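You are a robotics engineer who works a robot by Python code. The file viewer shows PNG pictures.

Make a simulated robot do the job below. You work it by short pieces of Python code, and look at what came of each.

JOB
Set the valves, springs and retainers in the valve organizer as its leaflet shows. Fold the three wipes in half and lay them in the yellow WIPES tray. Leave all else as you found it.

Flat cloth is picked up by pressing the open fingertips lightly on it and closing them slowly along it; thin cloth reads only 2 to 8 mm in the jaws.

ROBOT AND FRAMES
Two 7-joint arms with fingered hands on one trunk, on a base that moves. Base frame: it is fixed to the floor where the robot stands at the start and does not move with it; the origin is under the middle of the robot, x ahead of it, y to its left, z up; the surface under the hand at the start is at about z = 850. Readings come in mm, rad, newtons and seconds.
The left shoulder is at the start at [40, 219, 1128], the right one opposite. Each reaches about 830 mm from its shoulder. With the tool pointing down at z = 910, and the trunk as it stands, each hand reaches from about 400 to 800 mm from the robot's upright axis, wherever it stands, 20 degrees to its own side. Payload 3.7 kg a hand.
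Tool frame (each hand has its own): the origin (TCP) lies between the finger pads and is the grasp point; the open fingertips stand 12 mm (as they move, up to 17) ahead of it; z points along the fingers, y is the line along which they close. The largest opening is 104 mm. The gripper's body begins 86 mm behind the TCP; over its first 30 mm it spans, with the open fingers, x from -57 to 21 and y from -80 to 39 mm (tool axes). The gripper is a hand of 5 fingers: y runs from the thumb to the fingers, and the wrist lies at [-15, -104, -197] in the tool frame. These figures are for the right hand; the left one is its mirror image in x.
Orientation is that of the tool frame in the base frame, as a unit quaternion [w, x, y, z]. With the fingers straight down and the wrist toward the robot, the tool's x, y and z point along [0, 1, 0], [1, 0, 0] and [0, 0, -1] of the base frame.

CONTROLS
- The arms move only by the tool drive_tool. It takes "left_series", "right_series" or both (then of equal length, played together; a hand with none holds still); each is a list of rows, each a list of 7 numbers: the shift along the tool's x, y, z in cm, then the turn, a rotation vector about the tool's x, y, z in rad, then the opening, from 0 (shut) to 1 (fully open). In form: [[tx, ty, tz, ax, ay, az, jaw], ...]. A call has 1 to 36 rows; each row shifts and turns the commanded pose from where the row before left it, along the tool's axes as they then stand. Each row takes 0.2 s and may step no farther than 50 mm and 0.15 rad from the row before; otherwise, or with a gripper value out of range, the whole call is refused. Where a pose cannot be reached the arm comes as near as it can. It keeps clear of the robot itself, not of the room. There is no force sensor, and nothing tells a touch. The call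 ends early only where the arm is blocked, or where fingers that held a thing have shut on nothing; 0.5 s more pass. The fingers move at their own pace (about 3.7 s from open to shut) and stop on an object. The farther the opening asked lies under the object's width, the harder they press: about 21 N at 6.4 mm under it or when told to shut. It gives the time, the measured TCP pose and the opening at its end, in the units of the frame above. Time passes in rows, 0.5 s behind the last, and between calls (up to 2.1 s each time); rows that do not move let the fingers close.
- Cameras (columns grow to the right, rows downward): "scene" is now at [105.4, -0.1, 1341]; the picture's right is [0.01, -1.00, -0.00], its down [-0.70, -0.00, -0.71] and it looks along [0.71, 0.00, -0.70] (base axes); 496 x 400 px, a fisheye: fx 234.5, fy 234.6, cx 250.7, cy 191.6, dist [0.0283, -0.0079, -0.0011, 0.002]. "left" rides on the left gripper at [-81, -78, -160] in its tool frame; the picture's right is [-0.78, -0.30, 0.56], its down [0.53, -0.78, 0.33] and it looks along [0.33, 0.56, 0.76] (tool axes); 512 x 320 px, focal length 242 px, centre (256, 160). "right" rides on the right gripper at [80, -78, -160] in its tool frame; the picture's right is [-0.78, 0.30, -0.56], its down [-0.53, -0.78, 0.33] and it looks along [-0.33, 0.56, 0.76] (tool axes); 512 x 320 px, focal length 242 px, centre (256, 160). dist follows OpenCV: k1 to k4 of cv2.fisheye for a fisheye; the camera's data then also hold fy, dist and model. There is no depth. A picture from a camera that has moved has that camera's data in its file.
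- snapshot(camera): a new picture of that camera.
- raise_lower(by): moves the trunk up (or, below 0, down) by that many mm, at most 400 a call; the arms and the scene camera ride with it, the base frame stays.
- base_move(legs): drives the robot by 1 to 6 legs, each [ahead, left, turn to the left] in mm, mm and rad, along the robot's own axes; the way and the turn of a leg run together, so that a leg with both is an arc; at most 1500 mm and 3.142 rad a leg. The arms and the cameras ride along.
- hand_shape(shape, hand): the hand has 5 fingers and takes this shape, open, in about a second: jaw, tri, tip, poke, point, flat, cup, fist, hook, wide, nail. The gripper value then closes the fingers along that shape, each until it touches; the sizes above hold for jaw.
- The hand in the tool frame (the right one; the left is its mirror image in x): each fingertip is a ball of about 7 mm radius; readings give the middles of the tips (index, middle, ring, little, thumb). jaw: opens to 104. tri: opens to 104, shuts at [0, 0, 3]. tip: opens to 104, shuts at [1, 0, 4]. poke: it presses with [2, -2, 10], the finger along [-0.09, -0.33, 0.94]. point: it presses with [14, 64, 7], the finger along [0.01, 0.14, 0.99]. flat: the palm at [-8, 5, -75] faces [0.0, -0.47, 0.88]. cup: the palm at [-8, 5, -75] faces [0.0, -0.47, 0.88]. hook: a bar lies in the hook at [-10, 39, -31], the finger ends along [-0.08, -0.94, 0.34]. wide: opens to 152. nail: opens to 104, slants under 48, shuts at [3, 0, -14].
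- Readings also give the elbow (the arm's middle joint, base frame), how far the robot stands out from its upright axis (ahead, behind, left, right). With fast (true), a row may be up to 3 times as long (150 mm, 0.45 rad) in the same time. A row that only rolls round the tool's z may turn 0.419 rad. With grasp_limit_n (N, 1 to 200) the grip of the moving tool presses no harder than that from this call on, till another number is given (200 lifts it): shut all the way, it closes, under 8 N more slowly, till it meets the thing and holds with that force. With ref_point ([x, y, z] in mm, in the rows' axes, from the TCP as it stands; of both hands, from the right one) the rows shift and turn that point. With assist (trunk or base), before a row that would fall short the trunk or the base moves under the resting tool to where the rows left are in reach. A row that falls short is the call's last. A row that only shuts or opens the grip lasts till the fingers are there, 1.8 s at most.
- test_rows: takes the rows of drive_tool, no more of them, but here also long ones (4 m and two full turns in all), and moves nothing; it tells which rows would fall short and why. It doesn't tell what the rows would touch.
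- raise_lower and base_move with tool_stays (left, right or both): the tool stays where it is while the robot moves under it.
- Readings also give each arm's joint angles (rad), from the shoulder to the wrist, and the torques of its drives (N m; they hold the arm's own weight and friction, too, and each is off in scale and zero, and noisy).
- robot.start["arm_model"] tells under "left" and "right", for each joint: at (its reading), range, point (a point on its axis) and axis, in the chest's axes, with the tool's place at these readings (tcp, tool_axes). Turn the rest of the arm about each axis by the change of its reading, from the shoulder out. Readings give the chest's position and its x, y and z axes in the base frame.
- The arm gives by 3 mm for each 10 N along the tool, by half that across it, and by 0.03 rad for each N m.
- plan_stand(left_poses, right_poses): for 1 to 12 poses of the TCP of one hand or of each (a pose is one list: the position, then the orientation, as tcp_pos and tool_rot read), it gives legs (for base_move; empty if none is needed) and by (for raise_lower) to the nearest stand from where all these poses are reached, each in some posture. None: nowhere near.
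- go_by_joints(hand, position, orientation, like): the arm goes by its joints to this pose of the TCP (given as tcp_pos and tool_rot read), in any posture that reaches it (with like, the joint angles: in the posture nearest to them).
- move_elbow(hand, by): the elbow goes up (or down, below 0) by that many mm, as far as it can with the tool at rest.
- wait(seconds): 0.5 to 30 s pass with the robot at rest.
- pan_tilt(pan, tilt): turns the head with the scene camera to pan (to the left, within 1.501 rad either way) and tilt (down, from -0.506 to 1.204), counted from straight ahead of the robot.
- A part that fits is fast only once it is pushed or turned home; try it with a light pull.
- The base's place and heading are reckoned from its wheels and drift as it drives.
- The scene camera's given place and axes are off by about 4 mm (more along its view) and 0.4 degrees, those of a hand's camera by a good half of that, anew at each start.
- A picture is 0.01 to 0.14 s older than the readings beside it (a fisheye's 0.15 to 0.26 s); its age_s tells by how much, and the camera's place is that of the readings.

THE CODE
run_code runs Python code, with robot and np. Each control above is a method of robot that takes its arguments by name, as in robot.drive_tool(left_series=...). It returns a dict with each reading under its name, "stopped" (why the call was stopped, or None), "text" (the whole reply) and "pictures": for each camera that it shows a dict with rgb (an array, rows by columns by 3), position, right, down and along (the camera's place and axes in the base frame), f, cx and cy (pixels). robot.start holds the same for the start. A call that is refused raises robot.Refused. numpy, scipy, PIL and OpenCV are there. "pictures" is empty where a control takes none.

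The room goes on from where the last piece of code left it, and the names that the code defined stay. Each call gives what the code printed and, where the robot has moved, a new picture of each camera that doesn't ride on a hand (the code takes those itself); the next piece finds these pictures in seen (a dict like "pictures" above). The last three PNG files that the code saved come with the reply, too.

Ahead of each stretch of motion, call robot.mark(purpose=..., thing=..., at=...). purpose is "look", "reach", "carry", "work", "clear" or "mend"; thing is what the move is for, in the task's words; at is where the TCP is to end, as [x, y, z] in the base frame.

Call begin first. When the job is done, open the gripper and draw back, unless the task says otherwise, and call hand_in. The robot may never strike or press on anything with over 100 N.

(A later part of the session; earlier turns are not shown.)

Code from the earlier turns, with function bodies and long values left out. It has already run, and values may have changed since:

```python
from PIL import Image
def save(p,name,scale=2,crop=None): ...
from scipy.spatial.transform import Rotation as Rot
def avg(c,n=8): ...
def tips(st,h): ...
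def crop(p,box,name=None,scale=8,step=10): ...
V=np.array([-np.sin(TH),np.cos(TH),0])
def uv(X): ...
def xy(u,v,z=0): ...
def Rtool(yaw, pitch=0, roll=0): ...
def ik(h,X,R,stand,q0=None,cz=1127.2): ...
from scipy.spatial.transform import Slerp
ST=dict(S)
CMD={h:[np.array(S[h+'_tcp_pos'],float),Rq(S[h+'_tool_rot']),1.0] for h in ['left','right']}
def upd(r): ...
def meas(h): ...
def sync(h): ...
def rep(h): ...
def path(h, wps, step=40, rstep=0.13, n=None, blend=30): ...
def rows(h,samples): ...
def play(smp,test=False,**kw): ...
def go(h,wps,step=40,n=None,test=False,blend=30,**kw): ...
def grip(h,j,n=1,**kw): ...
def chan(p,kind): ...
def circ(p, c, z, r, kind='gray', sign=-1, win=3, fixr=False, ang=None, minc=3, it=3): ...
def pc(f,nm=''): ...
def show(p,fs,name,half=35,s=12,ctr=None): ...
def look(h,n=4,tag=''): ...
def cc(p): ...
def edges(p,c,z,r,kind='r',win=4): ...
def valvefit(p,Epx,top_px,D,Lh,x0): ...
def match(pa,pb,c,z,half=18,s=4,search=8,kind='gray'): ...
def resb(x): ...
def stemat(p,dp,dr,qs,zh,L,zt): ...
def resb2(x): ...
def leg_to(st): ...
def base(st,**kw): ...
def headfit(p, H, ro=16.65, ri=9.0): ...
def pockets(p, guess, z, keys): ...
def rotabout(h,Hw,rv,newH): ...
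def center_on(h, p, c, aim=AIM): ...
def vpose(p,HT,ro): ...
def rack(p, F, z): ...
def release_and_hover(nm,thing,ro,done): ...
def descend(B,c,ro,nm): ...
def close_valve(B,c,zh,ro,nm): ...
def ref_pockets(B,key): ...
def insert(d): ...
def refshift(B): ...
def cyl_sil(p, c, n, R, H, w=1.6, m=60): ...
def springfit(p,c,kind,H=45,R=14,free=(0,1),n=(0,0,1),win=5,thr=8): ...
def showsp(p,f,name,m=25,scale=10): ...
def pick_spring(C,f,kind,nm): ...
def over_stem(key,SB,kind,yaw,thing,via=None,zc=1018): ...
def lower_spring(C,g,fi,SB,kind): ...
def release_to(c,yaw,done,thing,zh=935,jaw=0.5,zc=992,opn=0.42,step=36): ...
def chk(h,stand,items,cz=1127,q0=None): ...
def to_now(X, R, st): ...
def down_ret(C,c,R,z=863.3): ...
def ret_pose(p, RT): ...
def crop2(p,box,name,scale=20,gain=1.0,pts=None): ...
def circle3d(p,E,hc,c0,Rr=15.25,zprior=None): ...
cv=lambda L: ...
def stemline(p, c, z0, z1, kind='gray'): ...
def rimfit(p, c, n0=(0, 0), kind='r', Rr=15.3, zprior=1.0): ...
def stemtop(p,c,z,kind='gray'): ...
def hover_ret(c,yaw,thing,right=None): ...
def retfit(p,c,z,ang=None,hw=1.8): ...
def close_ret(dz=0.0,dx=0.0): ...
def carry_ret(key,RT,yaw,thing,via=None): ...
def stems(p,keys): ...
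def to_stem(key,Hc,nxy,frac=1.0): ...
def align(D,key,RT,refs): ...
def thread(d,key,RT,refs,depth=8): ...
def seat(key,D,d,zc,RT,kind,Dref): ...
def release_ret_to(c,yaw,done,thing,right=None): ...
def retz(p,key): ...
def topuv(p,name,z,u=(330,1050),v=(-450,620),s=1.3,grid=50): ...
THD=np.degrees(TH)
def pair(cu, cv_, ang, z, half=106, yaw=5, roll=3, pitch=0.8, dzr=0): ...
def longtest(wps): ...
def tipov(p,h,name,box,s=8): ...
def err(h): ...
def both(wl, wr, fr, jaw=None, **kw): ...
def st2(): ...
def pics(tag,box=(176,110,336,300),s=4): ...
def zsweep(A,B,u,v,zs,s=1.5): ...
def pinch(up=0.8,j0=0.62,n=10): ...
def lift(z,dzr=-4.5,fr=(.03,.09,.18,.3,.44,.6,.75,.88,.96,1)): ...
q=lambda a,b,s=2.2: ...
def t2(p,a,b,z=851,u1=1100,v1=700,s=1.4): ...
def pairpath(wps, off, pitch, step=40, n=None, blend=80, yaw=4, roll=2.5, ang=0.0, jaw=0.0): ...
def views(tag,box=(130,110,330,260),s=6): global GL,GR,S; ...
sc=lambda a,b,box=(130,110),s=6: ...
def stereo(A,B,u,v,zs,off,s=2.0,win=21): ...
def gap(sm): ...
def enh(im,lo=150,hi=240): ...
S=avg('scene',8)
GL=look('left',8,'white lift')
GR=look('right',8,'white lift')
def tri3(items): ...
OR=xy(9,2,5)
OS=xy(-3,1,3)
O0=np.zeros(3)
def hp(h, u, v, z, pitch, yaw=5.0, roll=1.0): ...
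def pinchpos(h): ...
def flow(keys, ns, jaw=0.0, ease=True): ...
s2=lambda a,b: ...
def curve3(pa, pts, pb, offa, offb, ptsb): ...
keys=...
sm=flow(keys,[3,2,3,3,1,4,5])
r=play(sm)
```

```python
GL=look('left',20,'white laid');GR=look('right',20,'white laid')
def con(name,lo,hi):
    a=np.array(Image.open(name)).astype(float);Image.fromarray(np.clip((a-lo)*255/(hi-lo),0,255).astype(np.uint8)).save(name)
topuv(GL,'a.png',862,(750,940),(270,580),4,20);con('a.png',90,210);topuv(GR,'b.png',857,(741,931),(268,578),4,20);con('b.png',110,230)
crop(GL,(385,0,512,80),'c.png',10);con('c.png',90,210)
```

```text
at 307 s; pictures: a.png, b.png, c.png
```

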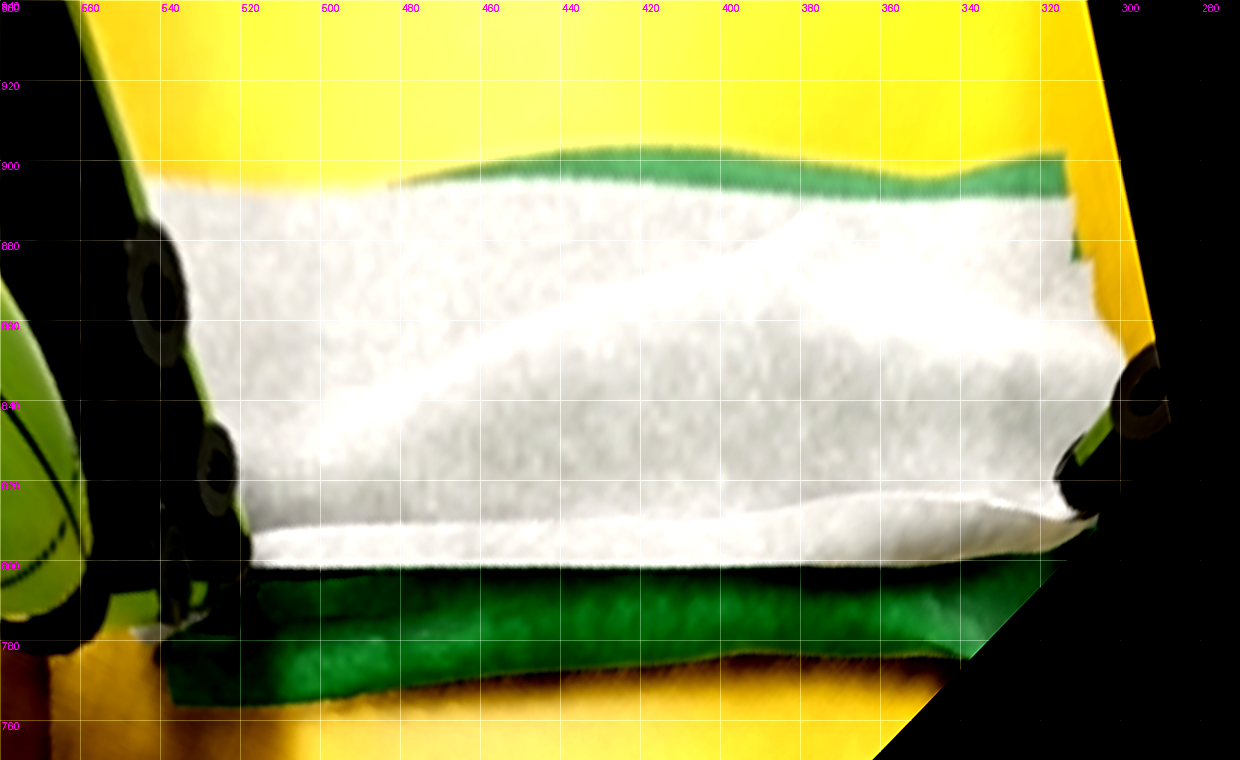

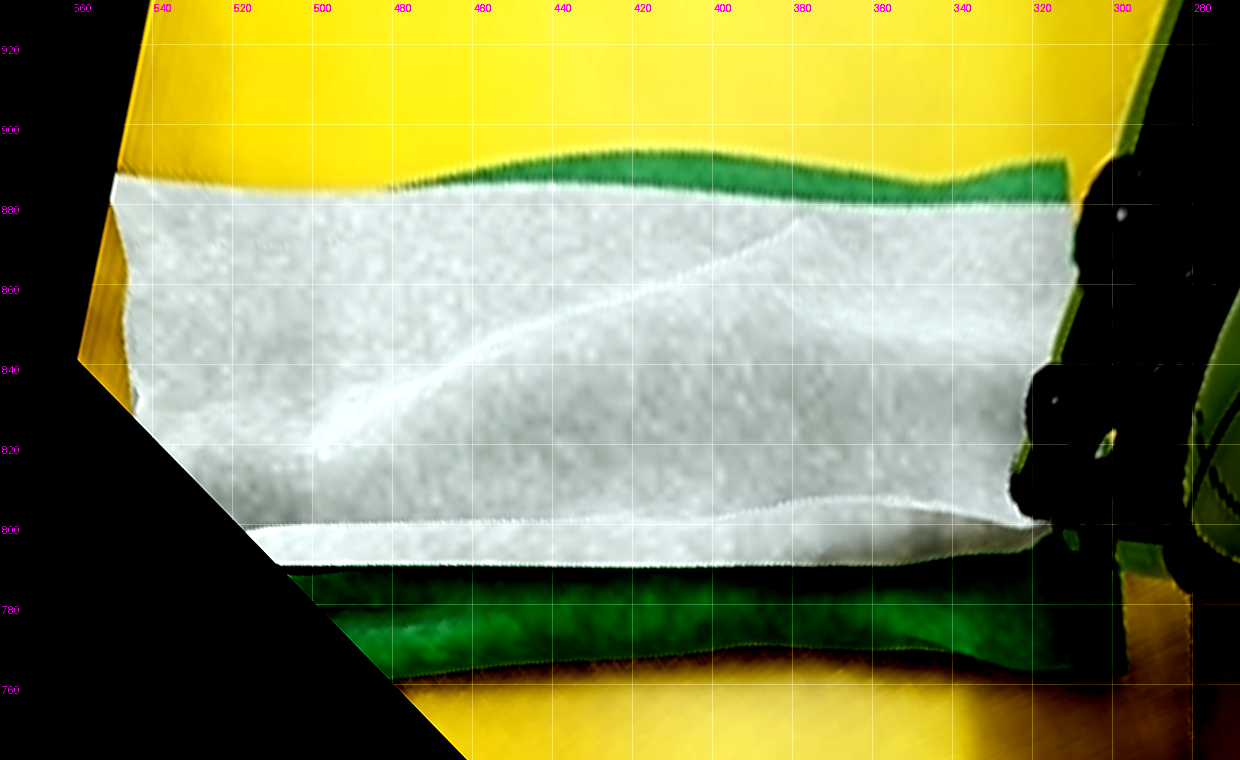

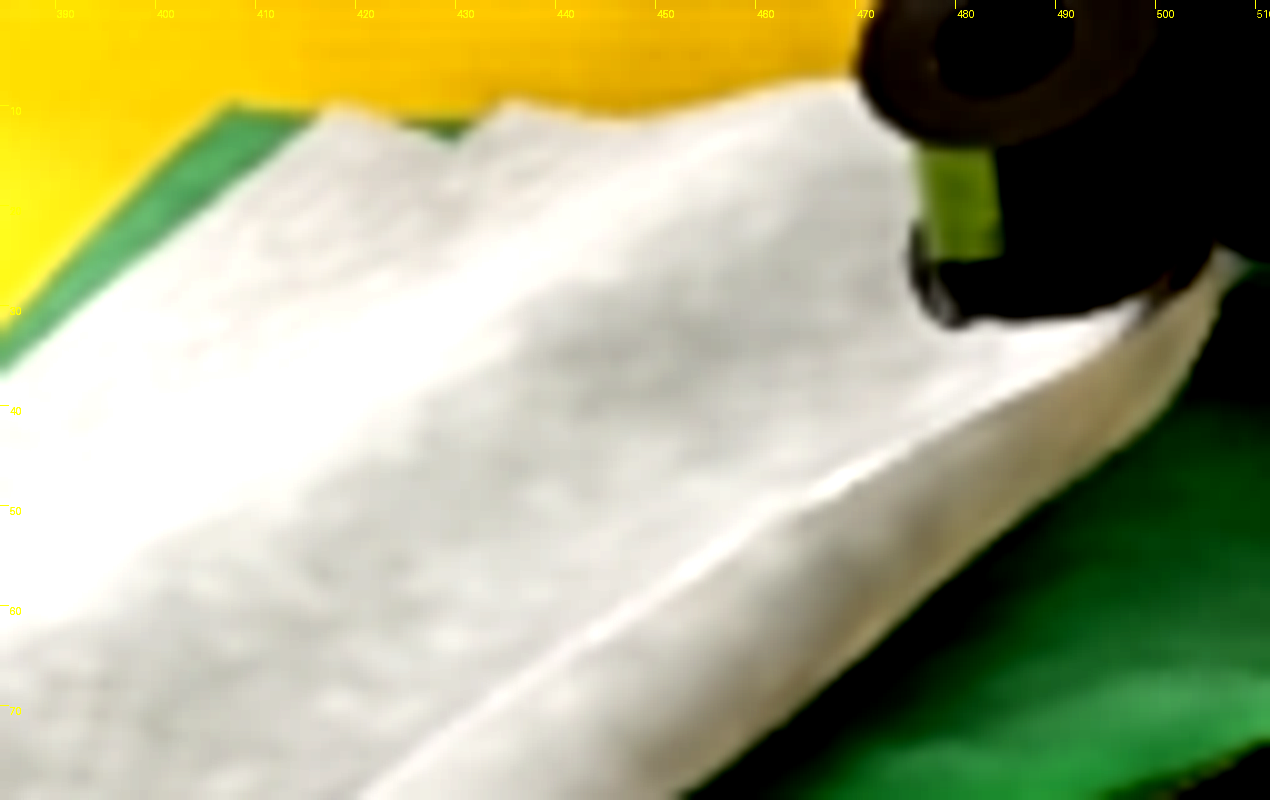

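```python
sm=flow([(766,525,883,787,321,883,8)],[4])
r=play(sm);print(r['stopped']);st2();print(pinchpos('left'),pinchpos('right'))
GL=look('left',12,'white laid2');GR=look('right',12,'white laid2')
topuv(GL,'a.png',862,(740,930),(270,580),4,20);con('a.png',70,220);topuv(GR,'b.png',857,(731,921),(268,578),4,20);con('b.png',90,240)
```

```text
left t 308.6 pos [886.9 286.1 885.3] err [-1.  -0.8 -0.5] rot err [-0.001 -0.    -0.001] w 0.0
right t 308.6 pos [842.1  85.7 882. ] err [-0.3 -0.9  1.6] rot err [-0.004 -0.006 -0.   ] w 0.6
None
left err [-1.  -0.8 -0.5] w 0.0 [[-7.6, -2.2, 2.8], [10.0, -8.9, 0.7], [-0.5, -7.3, -0.2]] [14.43, 1.03, 6.86, 1.35, -0.41, 0.42, 0.12]
right err [-0.3 -0.9  1.6] w 0.6 [[8.5, -2.6, 2.3], [-10.1, -0.1, 0.9], [-0.4, -10.6, -0.1]] [18.14, 0.83, 6.07, 0.27, -0.6, -0.29, -0.07]
[765.3 524.  882.5] [787.  320.1 884.6]
at 309 s; pictures: scene, a.png, b.png
```

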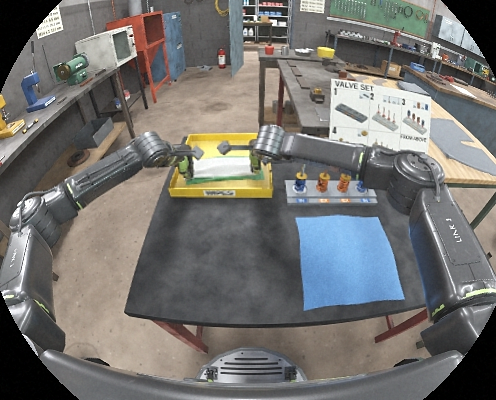

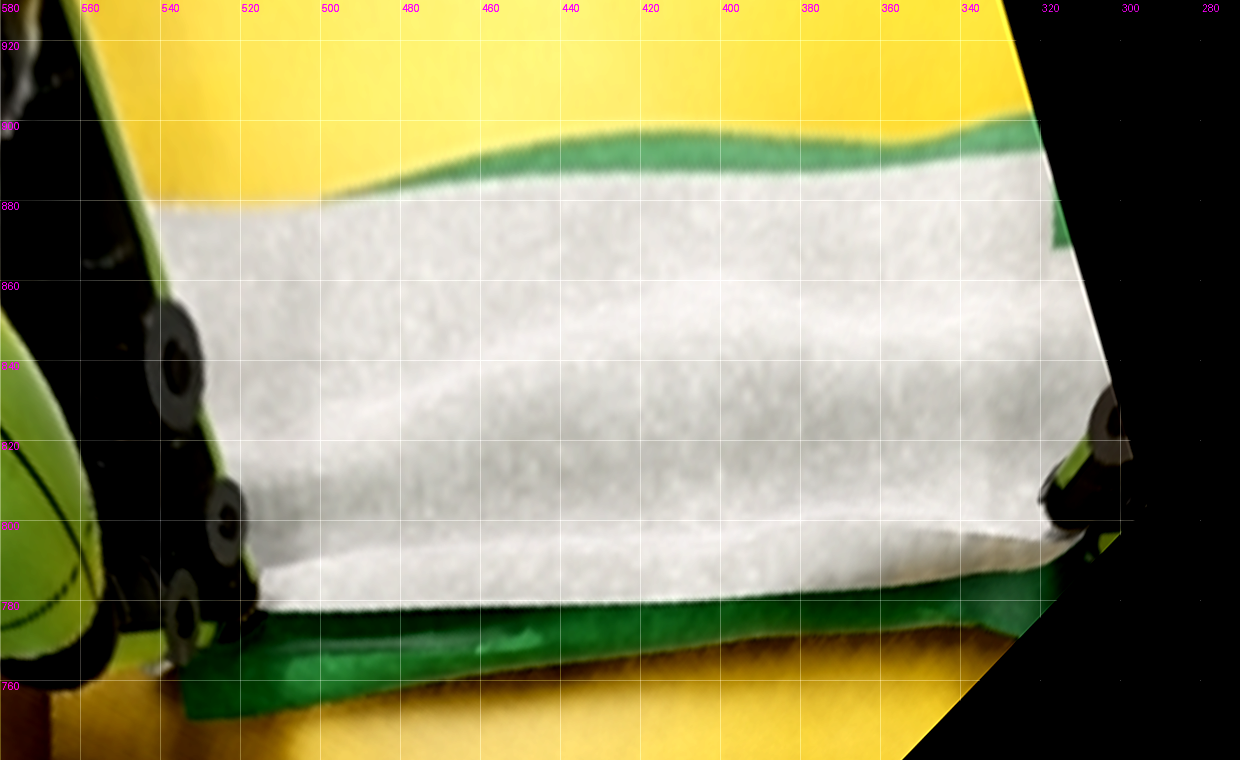

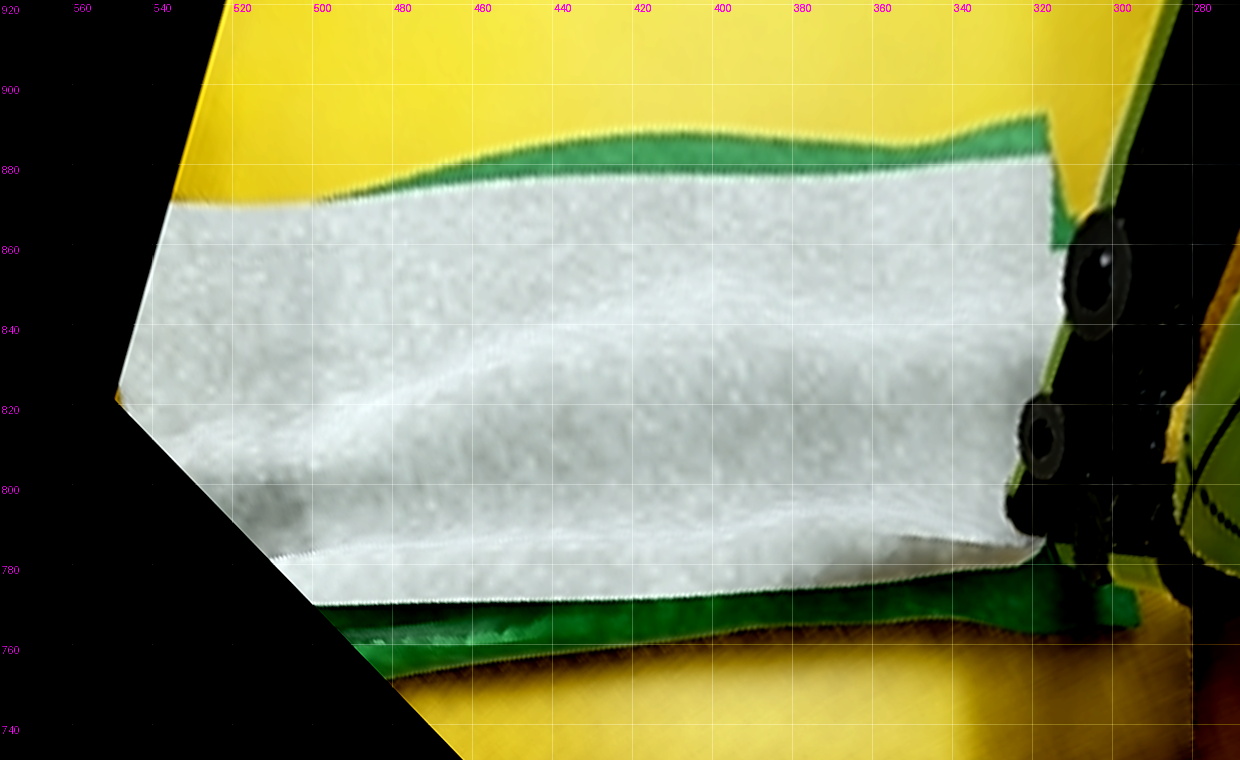

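```python
robot.mark(purpose='clear',thing='white wipe in the tray',at=[float(a) for a in xy(735,525,965)])
r=play({h:[(CMD[h][0],CMD[h][1],0.25)] for h in ('left','right')});print(r['stopped'])
sm=flow([(760,527,912,779,318,912,8),(725,527,965,735,316,970,8)],[2,3],jaw=0.3)
r=play(sm);print(r['stopped']);st2();views('white released',(150,110,300,215),8)
GL=look('left',12,'white rel');GR=look('right',12,'white rel')
topuv(GL,'a.png',866,(730,930),(270,580),4,20);con('a.png',60,230)
```

```text
left t 310.1 pos [886.8 285.9 885.2] err [-1.1 -1.  -0.6] rot err [-0.001 -0.    -0.001] w 26.6
right t 310.1 pos [842.1  85.3 882.2] err [-0.3 -1.3  1.8] rot err [-0.004 -0.006 -0.   ] w 26.4
None
left t 311.6 pos [847.8 299.2 967.8] err [-1.3 -1.1 -0. ] rot err [ 0.    -0.002 -0.001] w 30.4
right t 311.6 pos [789.6  94.5 969. ] err [-1.5 -1.9  1.6] rot err [-0.004 -0.006 -0.002] w 31.2
None
left err [-1.3 -1.1 -0. ] w 30.4 [[-8.5, 23.0, 4.0], [9.4, 23.0, 4.3], [0.9, -23.6, 3.5]] [13.97, 0.86, 7.09, 0.35, -0.34, 0.51, 0.05]
right err [-1.5 -1.9  1.6] w 31.2 [[9.6, 22.9, 4.1], [-9.0, 23.2, 3.3], [0.8, -23.0, 3.0]] [16.13, -0.37, 6.62, 0.01, -0.6, -0.42, -0.06]
at 312 s; pictures: scene, b.png, c.png, a.png
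```

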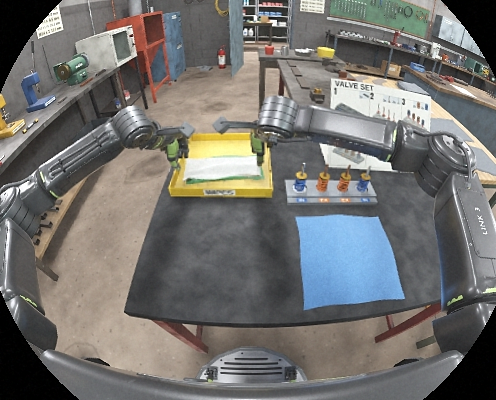

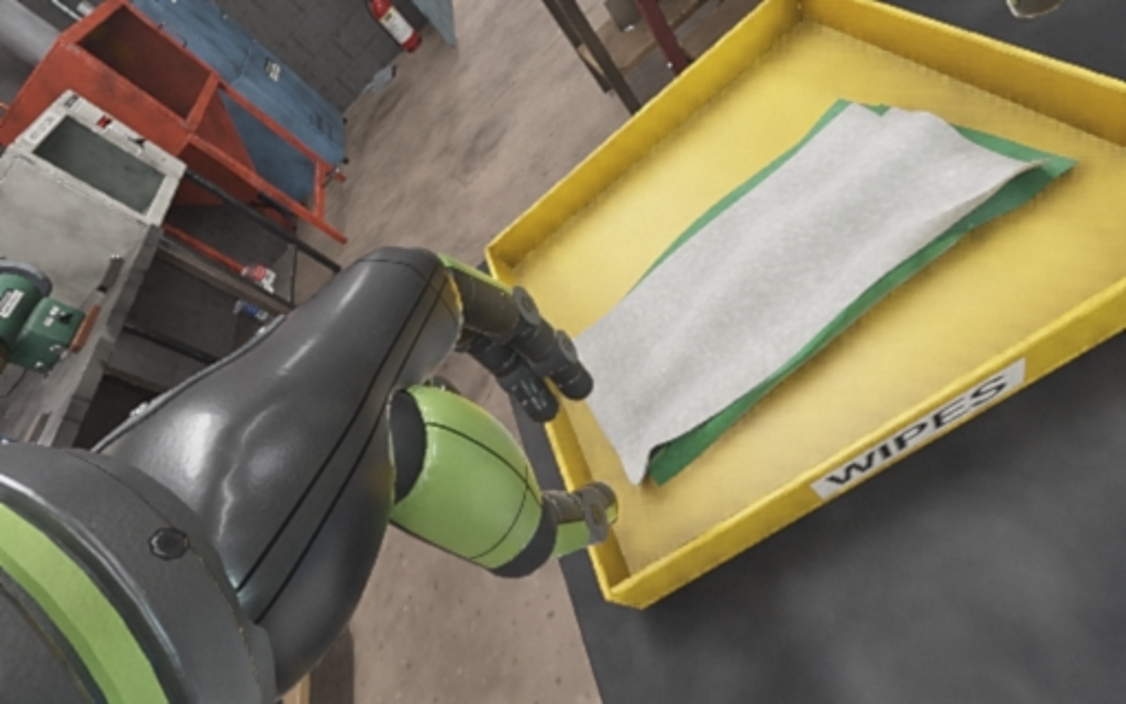

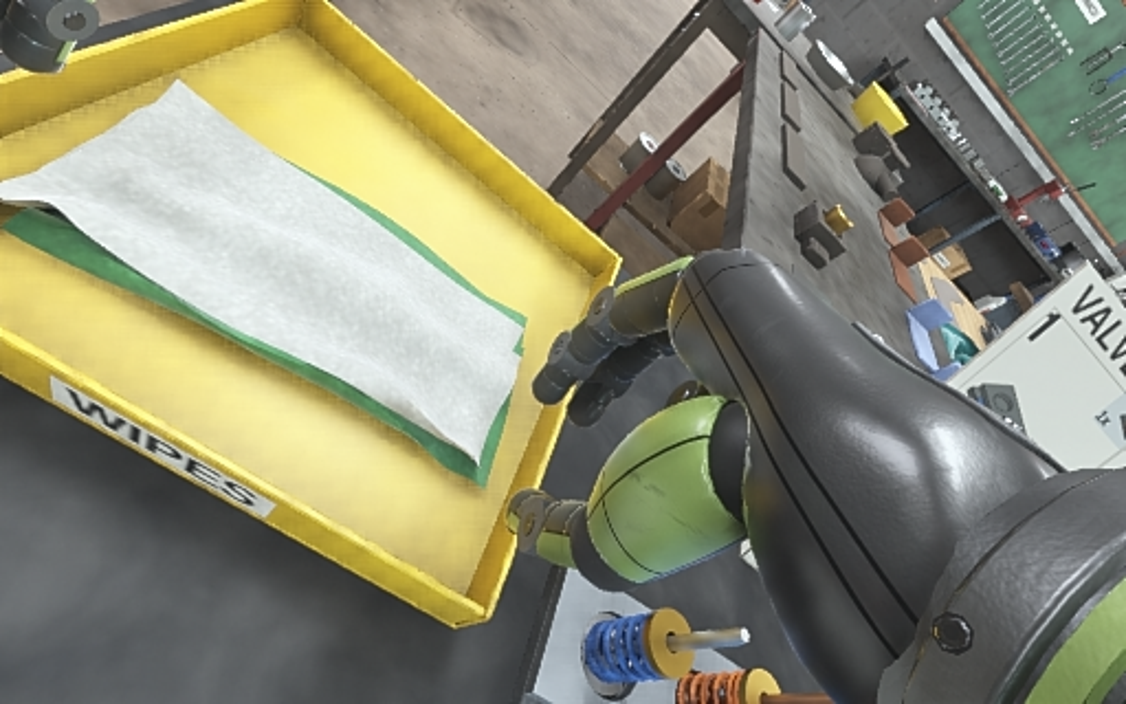

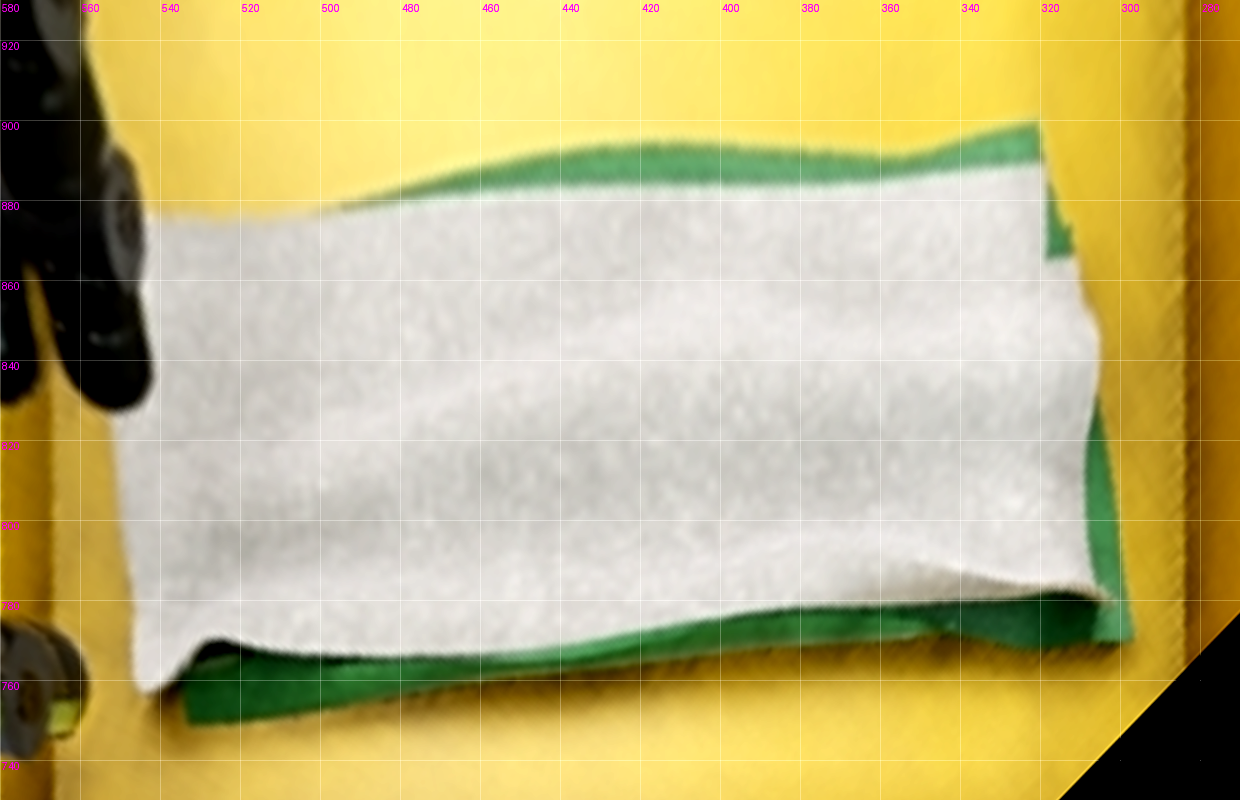

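```python
RL=Rtool(THD-1.3-4.5,1.0,-0.7);RR_=Rtool(THD-1.3+4.5,0.2,0.7);J=0.6
L=path('left',[(xy(590,490,968),None,0.4),(xy(508,192,912),RL,J)],step=42,blend=70)
o0=CMD['right'][0]-CMD['left'][0];o1=xy(492,-20,908)-xy(508,192,912);n=len(L);f=np.arange(1,n+1)/n
sl=Slerp([0,1],Rot.from_matrix([CMD['left'][1],RL]));sr=Slerp([0,1],Rot.from_matrix([CMD['right'][1],RR_]))
sm={'left':[(a[0],sl(t).as_matrix(),a[2]) for a,t in zip(L,f)],'right':[(a[0]+o0+(o1-o0)*t,sr(t).as_matrix(),a[2]) for a,t in zip(L,f)]}
print(gap(sm),[uv(a[0]).round().tolist() for a in sm['right']]);play(sm,test=True)
```

```text
[9, 9, 8, 7, 7, 6, 6, 6, 5, 5, 4, 4] [[709.0, 309.0], [667.0, 298.0], [627.0, 285.0], [596.0, 264.0], [574.0, 234.0], [560.0, 196.0], [548.0, 156.0], [535.0, 117.0], [523.0, 77.0], [511.0, 37.0], [498.0, -2.0], [492.0, -20.0]]
every row is in reach
left fingertips at the last pose, as now bent (base frame): [[558.0, 25.0, 906.0], [563.0, 41.0, 906.0], [542.0, 68.0, 964.0], [545.0, 79.0, 971.0], [518.0, 52.0, 906.0]]
right fingertips at the last pose, as now bent (base frame): [[491.0, -155.0, 904.0], [487.0, -173.0, 904.0], [453.0, -182.0, 962.0], [450.0, -193.0, 969.0], [444.0, -154.0, 905.0]]
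at 312 s; pictures: scene
```

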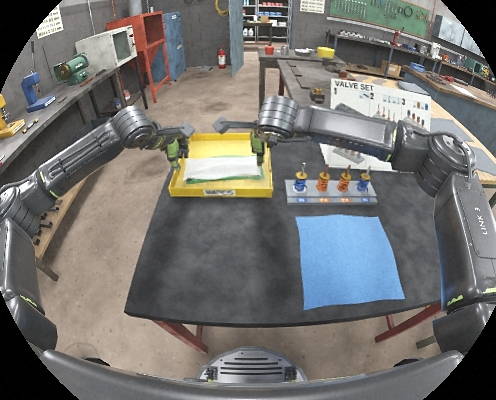

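```python
robot.mark(purpose='reach',thing='blue wipe, middle of both side edges',at=[float(a) for a in xy(508,192,864)])
r=play(sm);st2()
HL=look('left',8,'blue hover');HR=look('right',8,'blue hover');S=avg('scene',8)
topuv(HL,'a.png',854,(350,660),(-70,250),3,20);topuv(HR,'b.png',849,(350,660),(-70,250),3,20);topuv(S,'c.png',851,(350,660),(-70,250),3,20)
```

```text
left t 315.2 pos [539.4  41.2 909.5] err [-2.1 -0.5 -2.5] rot err [-0.002 -0.009 -0.001] w 61.0
right t 315.2 pos [ 466.4 -158.9  907.4] err [-0.2 -1.6 -0.6] rot err [ 0.002 -0.007  0.005] w 61.2
left err [-2.1 -0.5 -2.5] w 61.0 [[-9.0, 38.1, 4.2], [9.1, 38.2, 4.4], [1.1, -38.2, 3.2]] [12.07, -0.08, 6.32, 0.76, -0.69, -0.03, 0.09]
right err [-0.2 -1.6 -0.6] w 61.2 [[8.5, 38.3, 2.6], [-8.2, 38.2, 3.6], [-0.2, -39.0, 2.6]] [3.52, -0.88, 5.63, 0.85, -0.38, -0.53, 0.03]
at 315 s; pictures: scene, a.png, b.png, c.png
```

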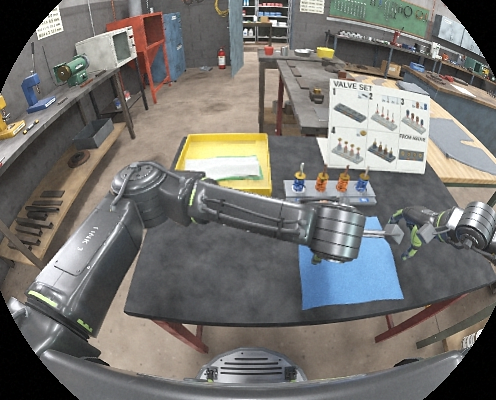

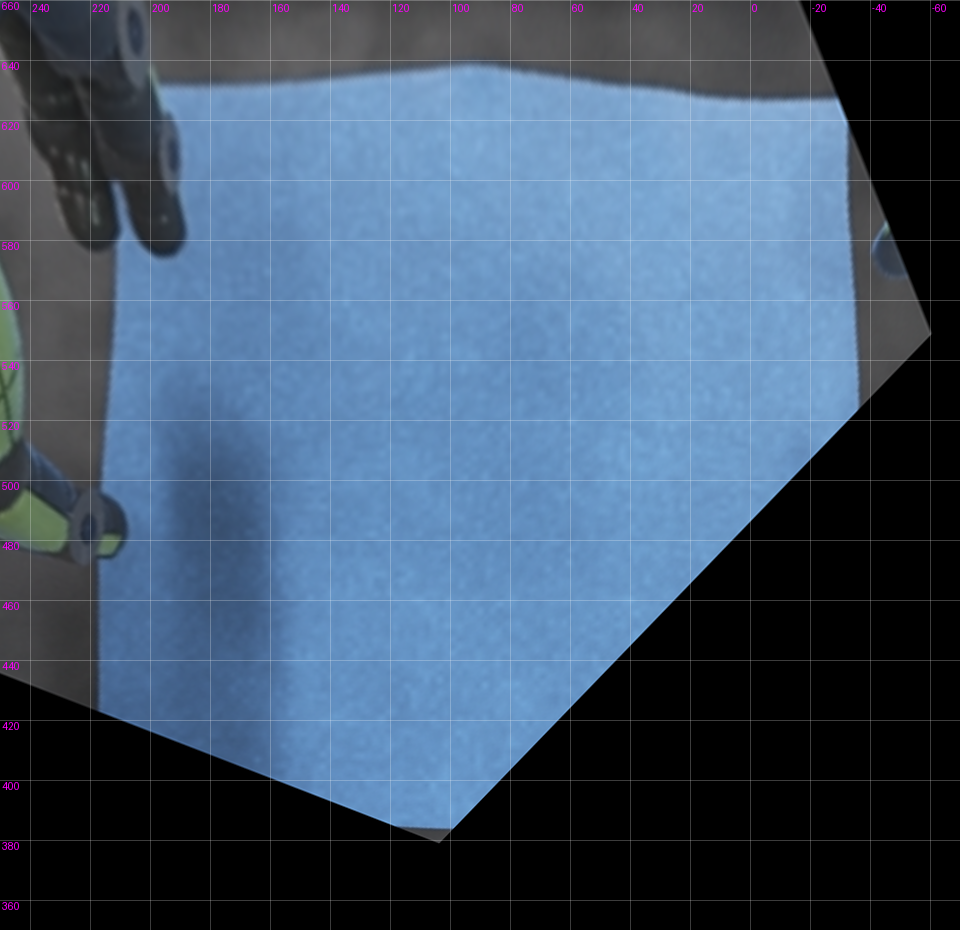

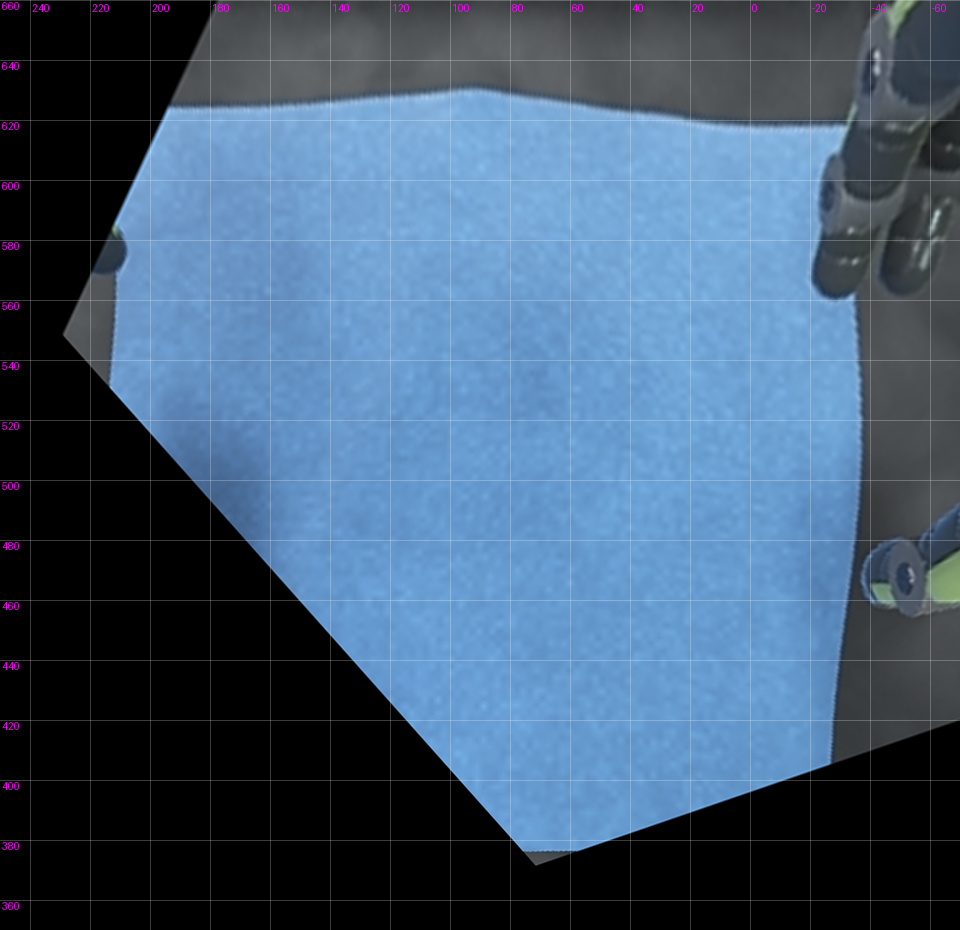

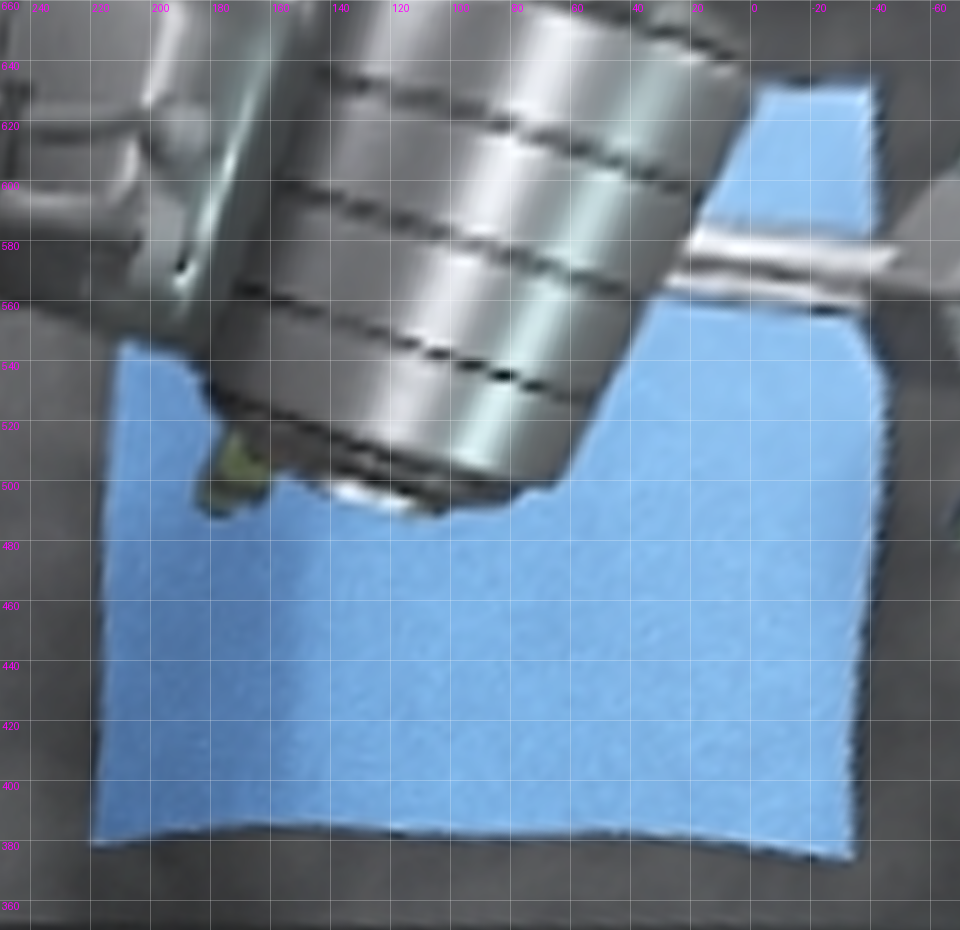

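```python
def level(h,want):
    # turn the commanded pose so that the fingers' lowest tip is 'want' mm under the thumb's, and both fingers are level
    T_=np.array(tips(ST,h))[[0,1,4]];span=np.linalg.norm((T_[0]+T_[1])/2-T_[2])
    d=T_[2,2]-T_[:2,2].mean();a=(want-d)/span
    lat=T_[0]-T_[1];print(h,'tips z',T_[:,2].round(2),'fingers under thumb',round(d,2),'turn',round(np.degrees(a),2))
    return Rot.from_rotvec(V*a).as_matrix()@CMD[h][1]
RL=level('left',0.3);RR_=level('right',0.8)
wl=(xy(509.8,194,864.5),RL);wr=(xy(493.7,-12.5,863.5),RR_)
both(wl,wr,[(.25,.4),(.55,.8),(.8,1),(.93,1),(.98,1),(1,1)]);st2()
print([ (uv(x).round(1),x[2].round(1)) for h in ('left','right') for x in np.array(tips(ST,h))[[0,1,4]]])
GL,GR=pics('blue touch')
zsweep(HR,GR,(470,590),(10,90),np.arange(843,854,1.5))
```

```text
left tips z [906.41 906.02 905.27] fingers under thumb -0.94 turn 0.93
right tips z [905.3  904.04 904.42] fingers under thumb -0.25 turn 0.78
left t 316.7 pos [542.3  42.8 864.5] err [-1.5 -0.3  0. ] rot err [-0.001 -0.009  0.002] w 61.2
right t 316.7 pos [ 470.2 -152.1  863.2] err [-0.1 -1.5 -0.3] rot err [-0.004 -0.008  0.003] w 61.2
left err [-1.5 -0.3  0. ] w 61.2 [[-9.0, 38.1, 4.2], [9.1, 38.2, 4.4], [1.1, -38.2, 3.2]] [11.17, -1.32, 5.2, 1.46, -0.09, 0.0, 0.12]
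right err [-0.1 -1.5 -0.3] w 61.2 [[8.5, 38.3, 2.6], [-8.2, 38.2, 3.6], [-0.2, -39.0, 2.6]] [4.74, 0.23, 5.85, 1.73, -0.37, -0.5, -0.03]
[(array([545.5, 180.5]), np.float64(860.8)), (array([547.4, 198.5]), np.float64(860.4)), (array([470.6, 198.1]), np.float64(860.9)), (array([531.7,  -3.2]), np.float64(860.6)), (array([532.6, -19.9]), np.float64(859.5)), (array([455.1, -16.5]), np.float64(860.6))]
(843.0, 0.942, (1, -1), 0.746)
(844.5, 0.932, (1, -1), 0.809)
(846.0, 0.936, (0, -1), 0.859)
(847.5, 0.943, (0, -1), 0.896)
(849.0, 0.928, (0, -1), 0.91)
(850.5, 0.903, (0, 0), 0.903)
(852.0, 0.921, (-1, 0), 0.874)
(853.5, 0.929, (-1, 0), 0.821)
at 317 s; pictures: scene, a.png
```

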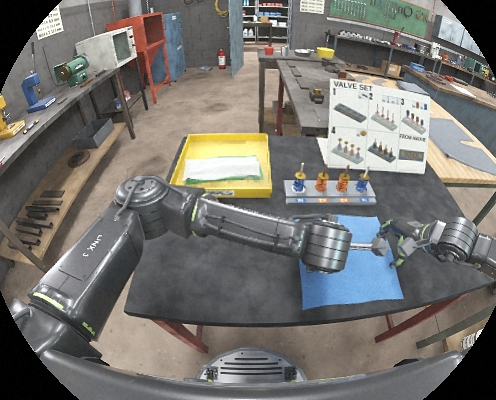

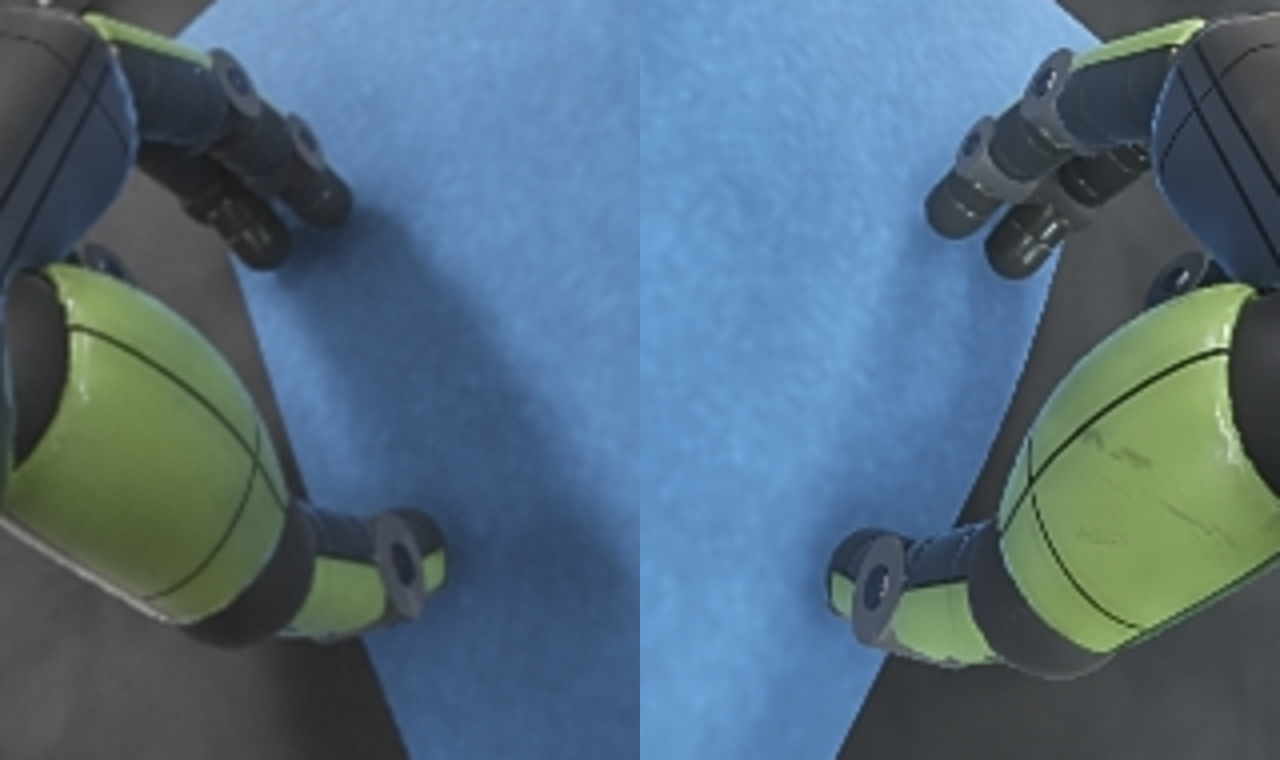

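```python
robot.mark(purpose='work',thing='pinch the blue wipe on its midline to fold it',at=[float(a) for a in CMD['left'][0]])
p=CMD['left'][0]-[0,0,0.9];R=CMD['left'][1]
r=play({'left':[(p,R,J),(p,R,0.0),(p,R,0.0)]});print(r['stopped']);st2()
GL=look('left',8,'blue L pinched');GR=look('right',8,'blue L pinched');S=avg('scene',8)
topuv(GL,'a.png',854,(350,660),(-70,250),3,20);topuv(GR,'b.png',849,(350,660),(-70,250),3,20);topuv(S,'c.png',851,(350,660),(-70,250),3,20)
print([ (uv(x).round(1),x[2].round(1)) for h in ('left','right') for x in np.array(tips(ST,h))[[0,1,4]]])
```

```text
STOPPED stopped in row 3 (left hand): the held thing left the tool; the commanded pose is now the measured one
left t 319.2 pos [543.6  42.1 864.9] err [-0.2 -1.   1.3] rot err [-0.001 -0.009  0.002] w 6.2
stopped in row 3 (left hand): the held thing left the tool; the commanded pose is now the measured one
left err [0. 0. 0.] w 6.2 [[-8.3, 8.5, 4.3], [9.3, 16.0, 3.7], [-1.0, -8.4, 2.5]] [10.91, -1.0, 5.24, 1.79, 0.32, 0.03, 0.03]
right err [ 0.3 -1.7 -0.4] w 61.2 [[8.5, 38.3, 2.6], [-8.2, 38.2, 3.6], [-0.2, -39.0, 2.6]] [4.52, 0.01, 5.47, 1.64, -0.4, -0.43, 0.05]
[(array([517.6, 183.8]), np.float64(860.8)), (array([526.8, 200.6]), np.float64(861.2)), (array([501.5, 192.8]), np.float64(862.3)), (array([532.2,  -3.3]), np.float64(860.5)), (array([533., -20.]), np.float64(859.4)), (array([455.5, -16.6]), np.float64(860.5))]
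at 320 s; pictures: scene, a.png, b.png, c.png
```

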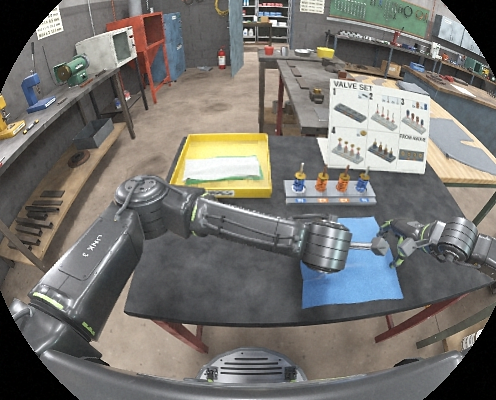

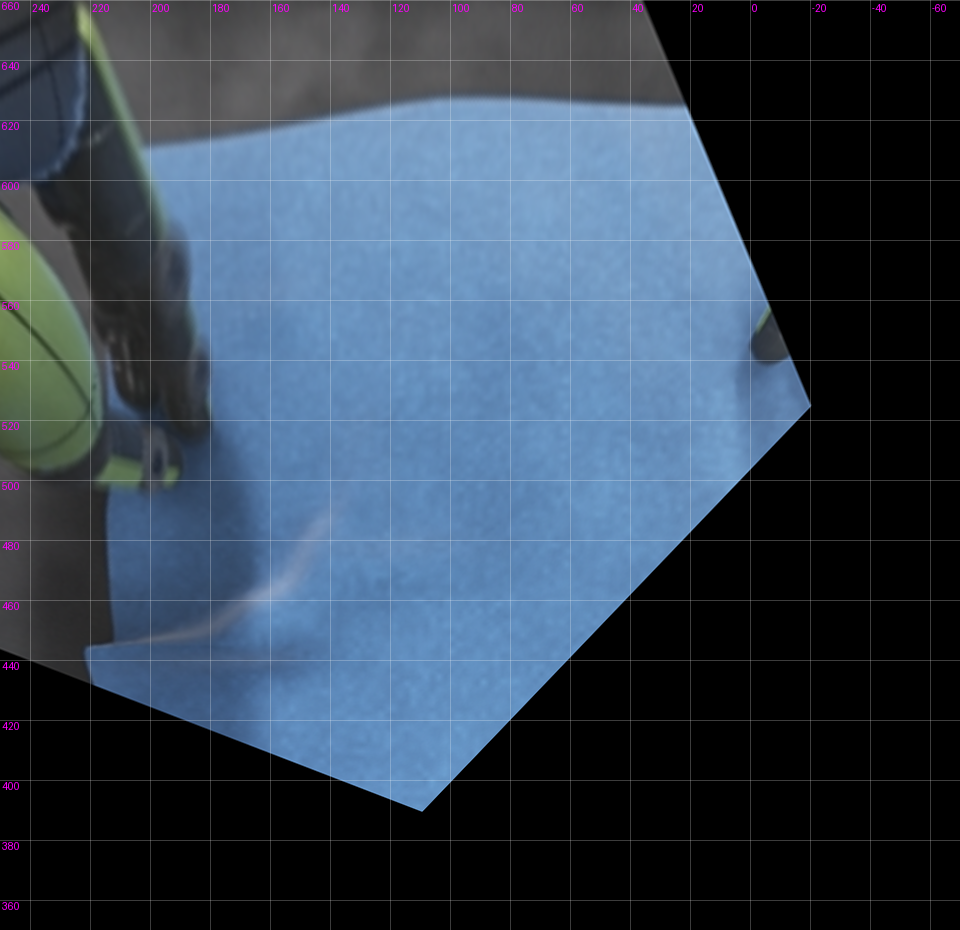

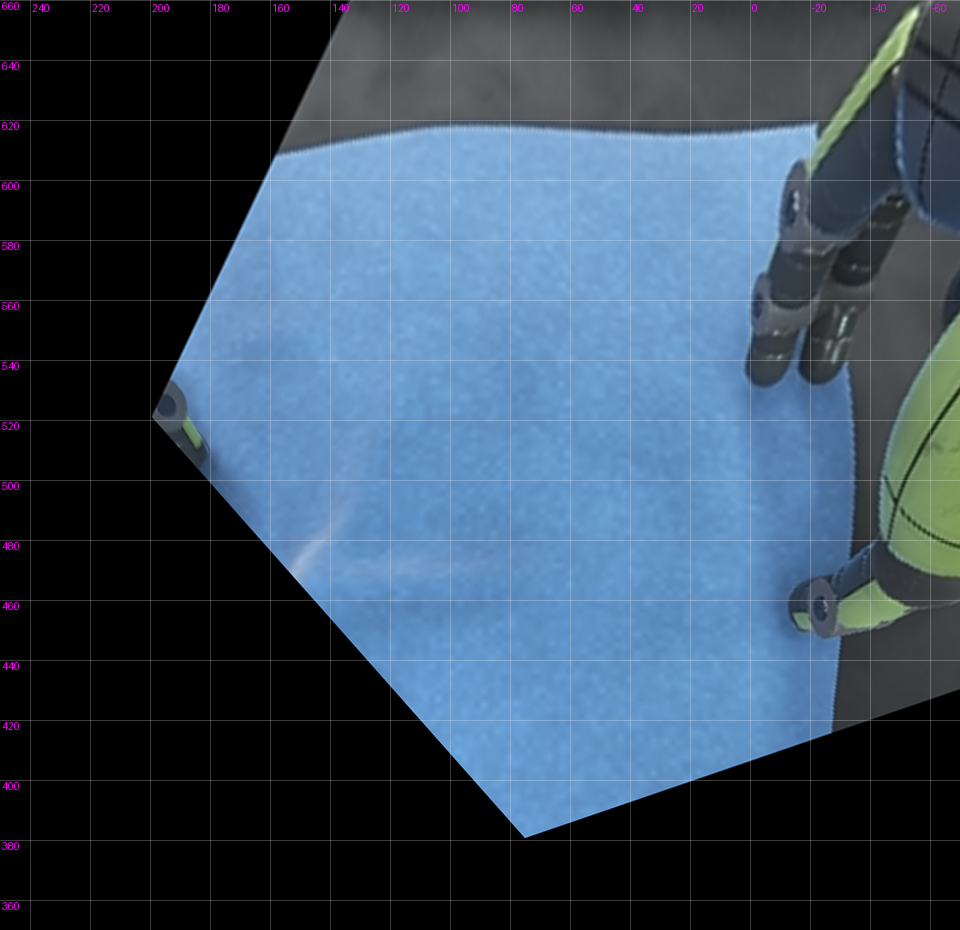

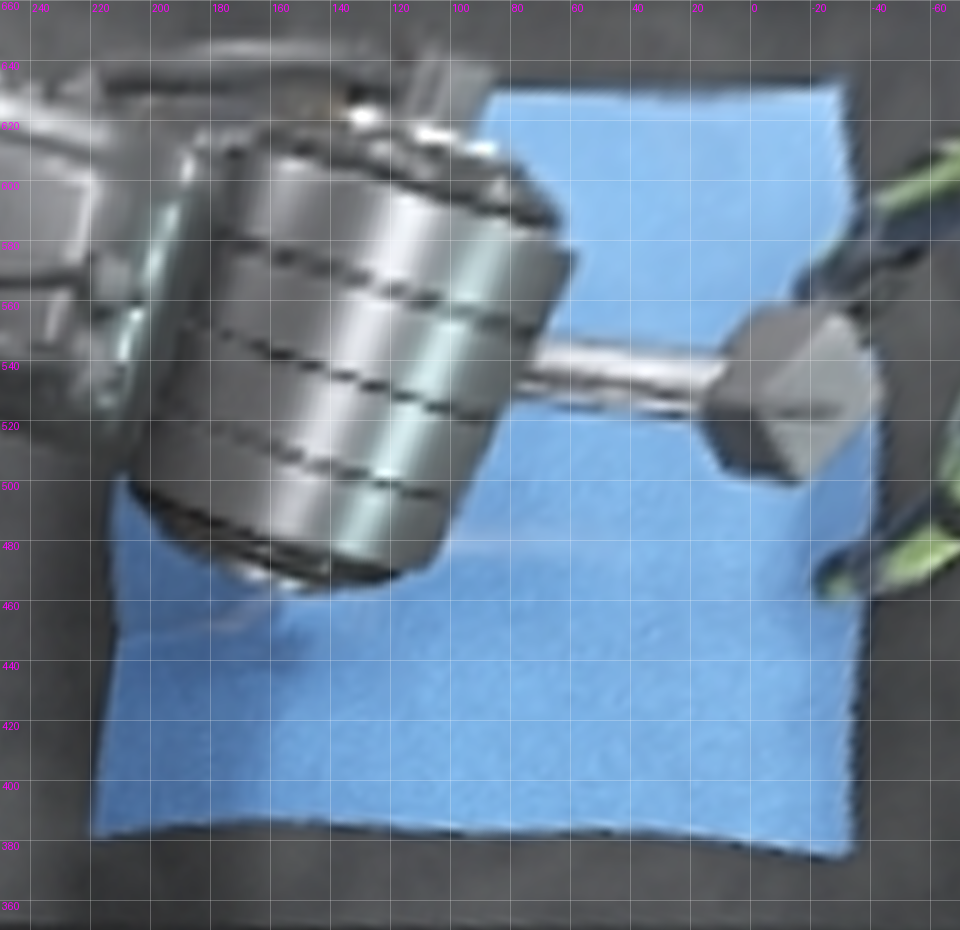

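```python
p0=CMD['left'][0].copy();R0_=CMD['left'][1];RL=Rot.from_rotvec(-V*np.radians(0.7)).as_matrix()@R0_
t=xy(490.5,192,860.8)
robot.mark(purpose='mend',thing='left pinch on the blue wipe',at=[float(a) for a in t])
r=play({'left':[(p0+[0,0,12],R0_,0.1),(p0*.6+t*.4+[0,0,26],RL,0.35),(t+[0,0,28],RL,J),(t+[0,0,28],RL,J),(t+[0,0,16],RL,J),(t+[0,0,6],RL,J),(t+[0,0,1.5],RL,J),(t,RL,J)]});print(r['stopped']);st2()
print([ (uv(x).round(1),x[2].round(1)) for h in ('left','right') for x in np.array(tips(ST,h))[[0,1,4]]])
GL=look('left',8,'blue L touch2');topuv(GL,'a.png',854,(350,660),(-70,250),3,20);save(GL,'b.png',2.2)
```

```text
left t 321.5 pos [523.3  46.4 864.6] err [-1.4 -0.2  3.8] rot err [0.    0.002 0.   ] w 62.0
None
left err [-1.4 -0.2  3.8] w 62.0 [[-9.3, 37.8, 3.9], [8.8, 38.1, 3.5], [0.3, -40.1, 3.0]] [8.54, -1.33, 3.57, 0.59, 0.43, 0.16, -0.01]
right err [-0.3 -1.   0.2] w 61.2 [[8.5, 38.3, 2.6], [-8.2, 38.2, 3.6], [-0.2, -39.0, 2.6]] [4.26, 0.63, 5.67, 1.34, -0.39, -0.6, -0.05]
[(array([526. , 178.3]), np.float64(861.5)), (array([528.1, 196.3]), np.float64(861.7)), (array([449.4, 195.7]), np.float64(860.8)), (array([531.4,  -2.8]), np.float64(861.1)), (array([532.3, -19.5]), np.float64(860.0)), (array([454.7, -16.1]), np.float64(861.1))]
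at 322 s; pictures: scene, a.png, b.png
```

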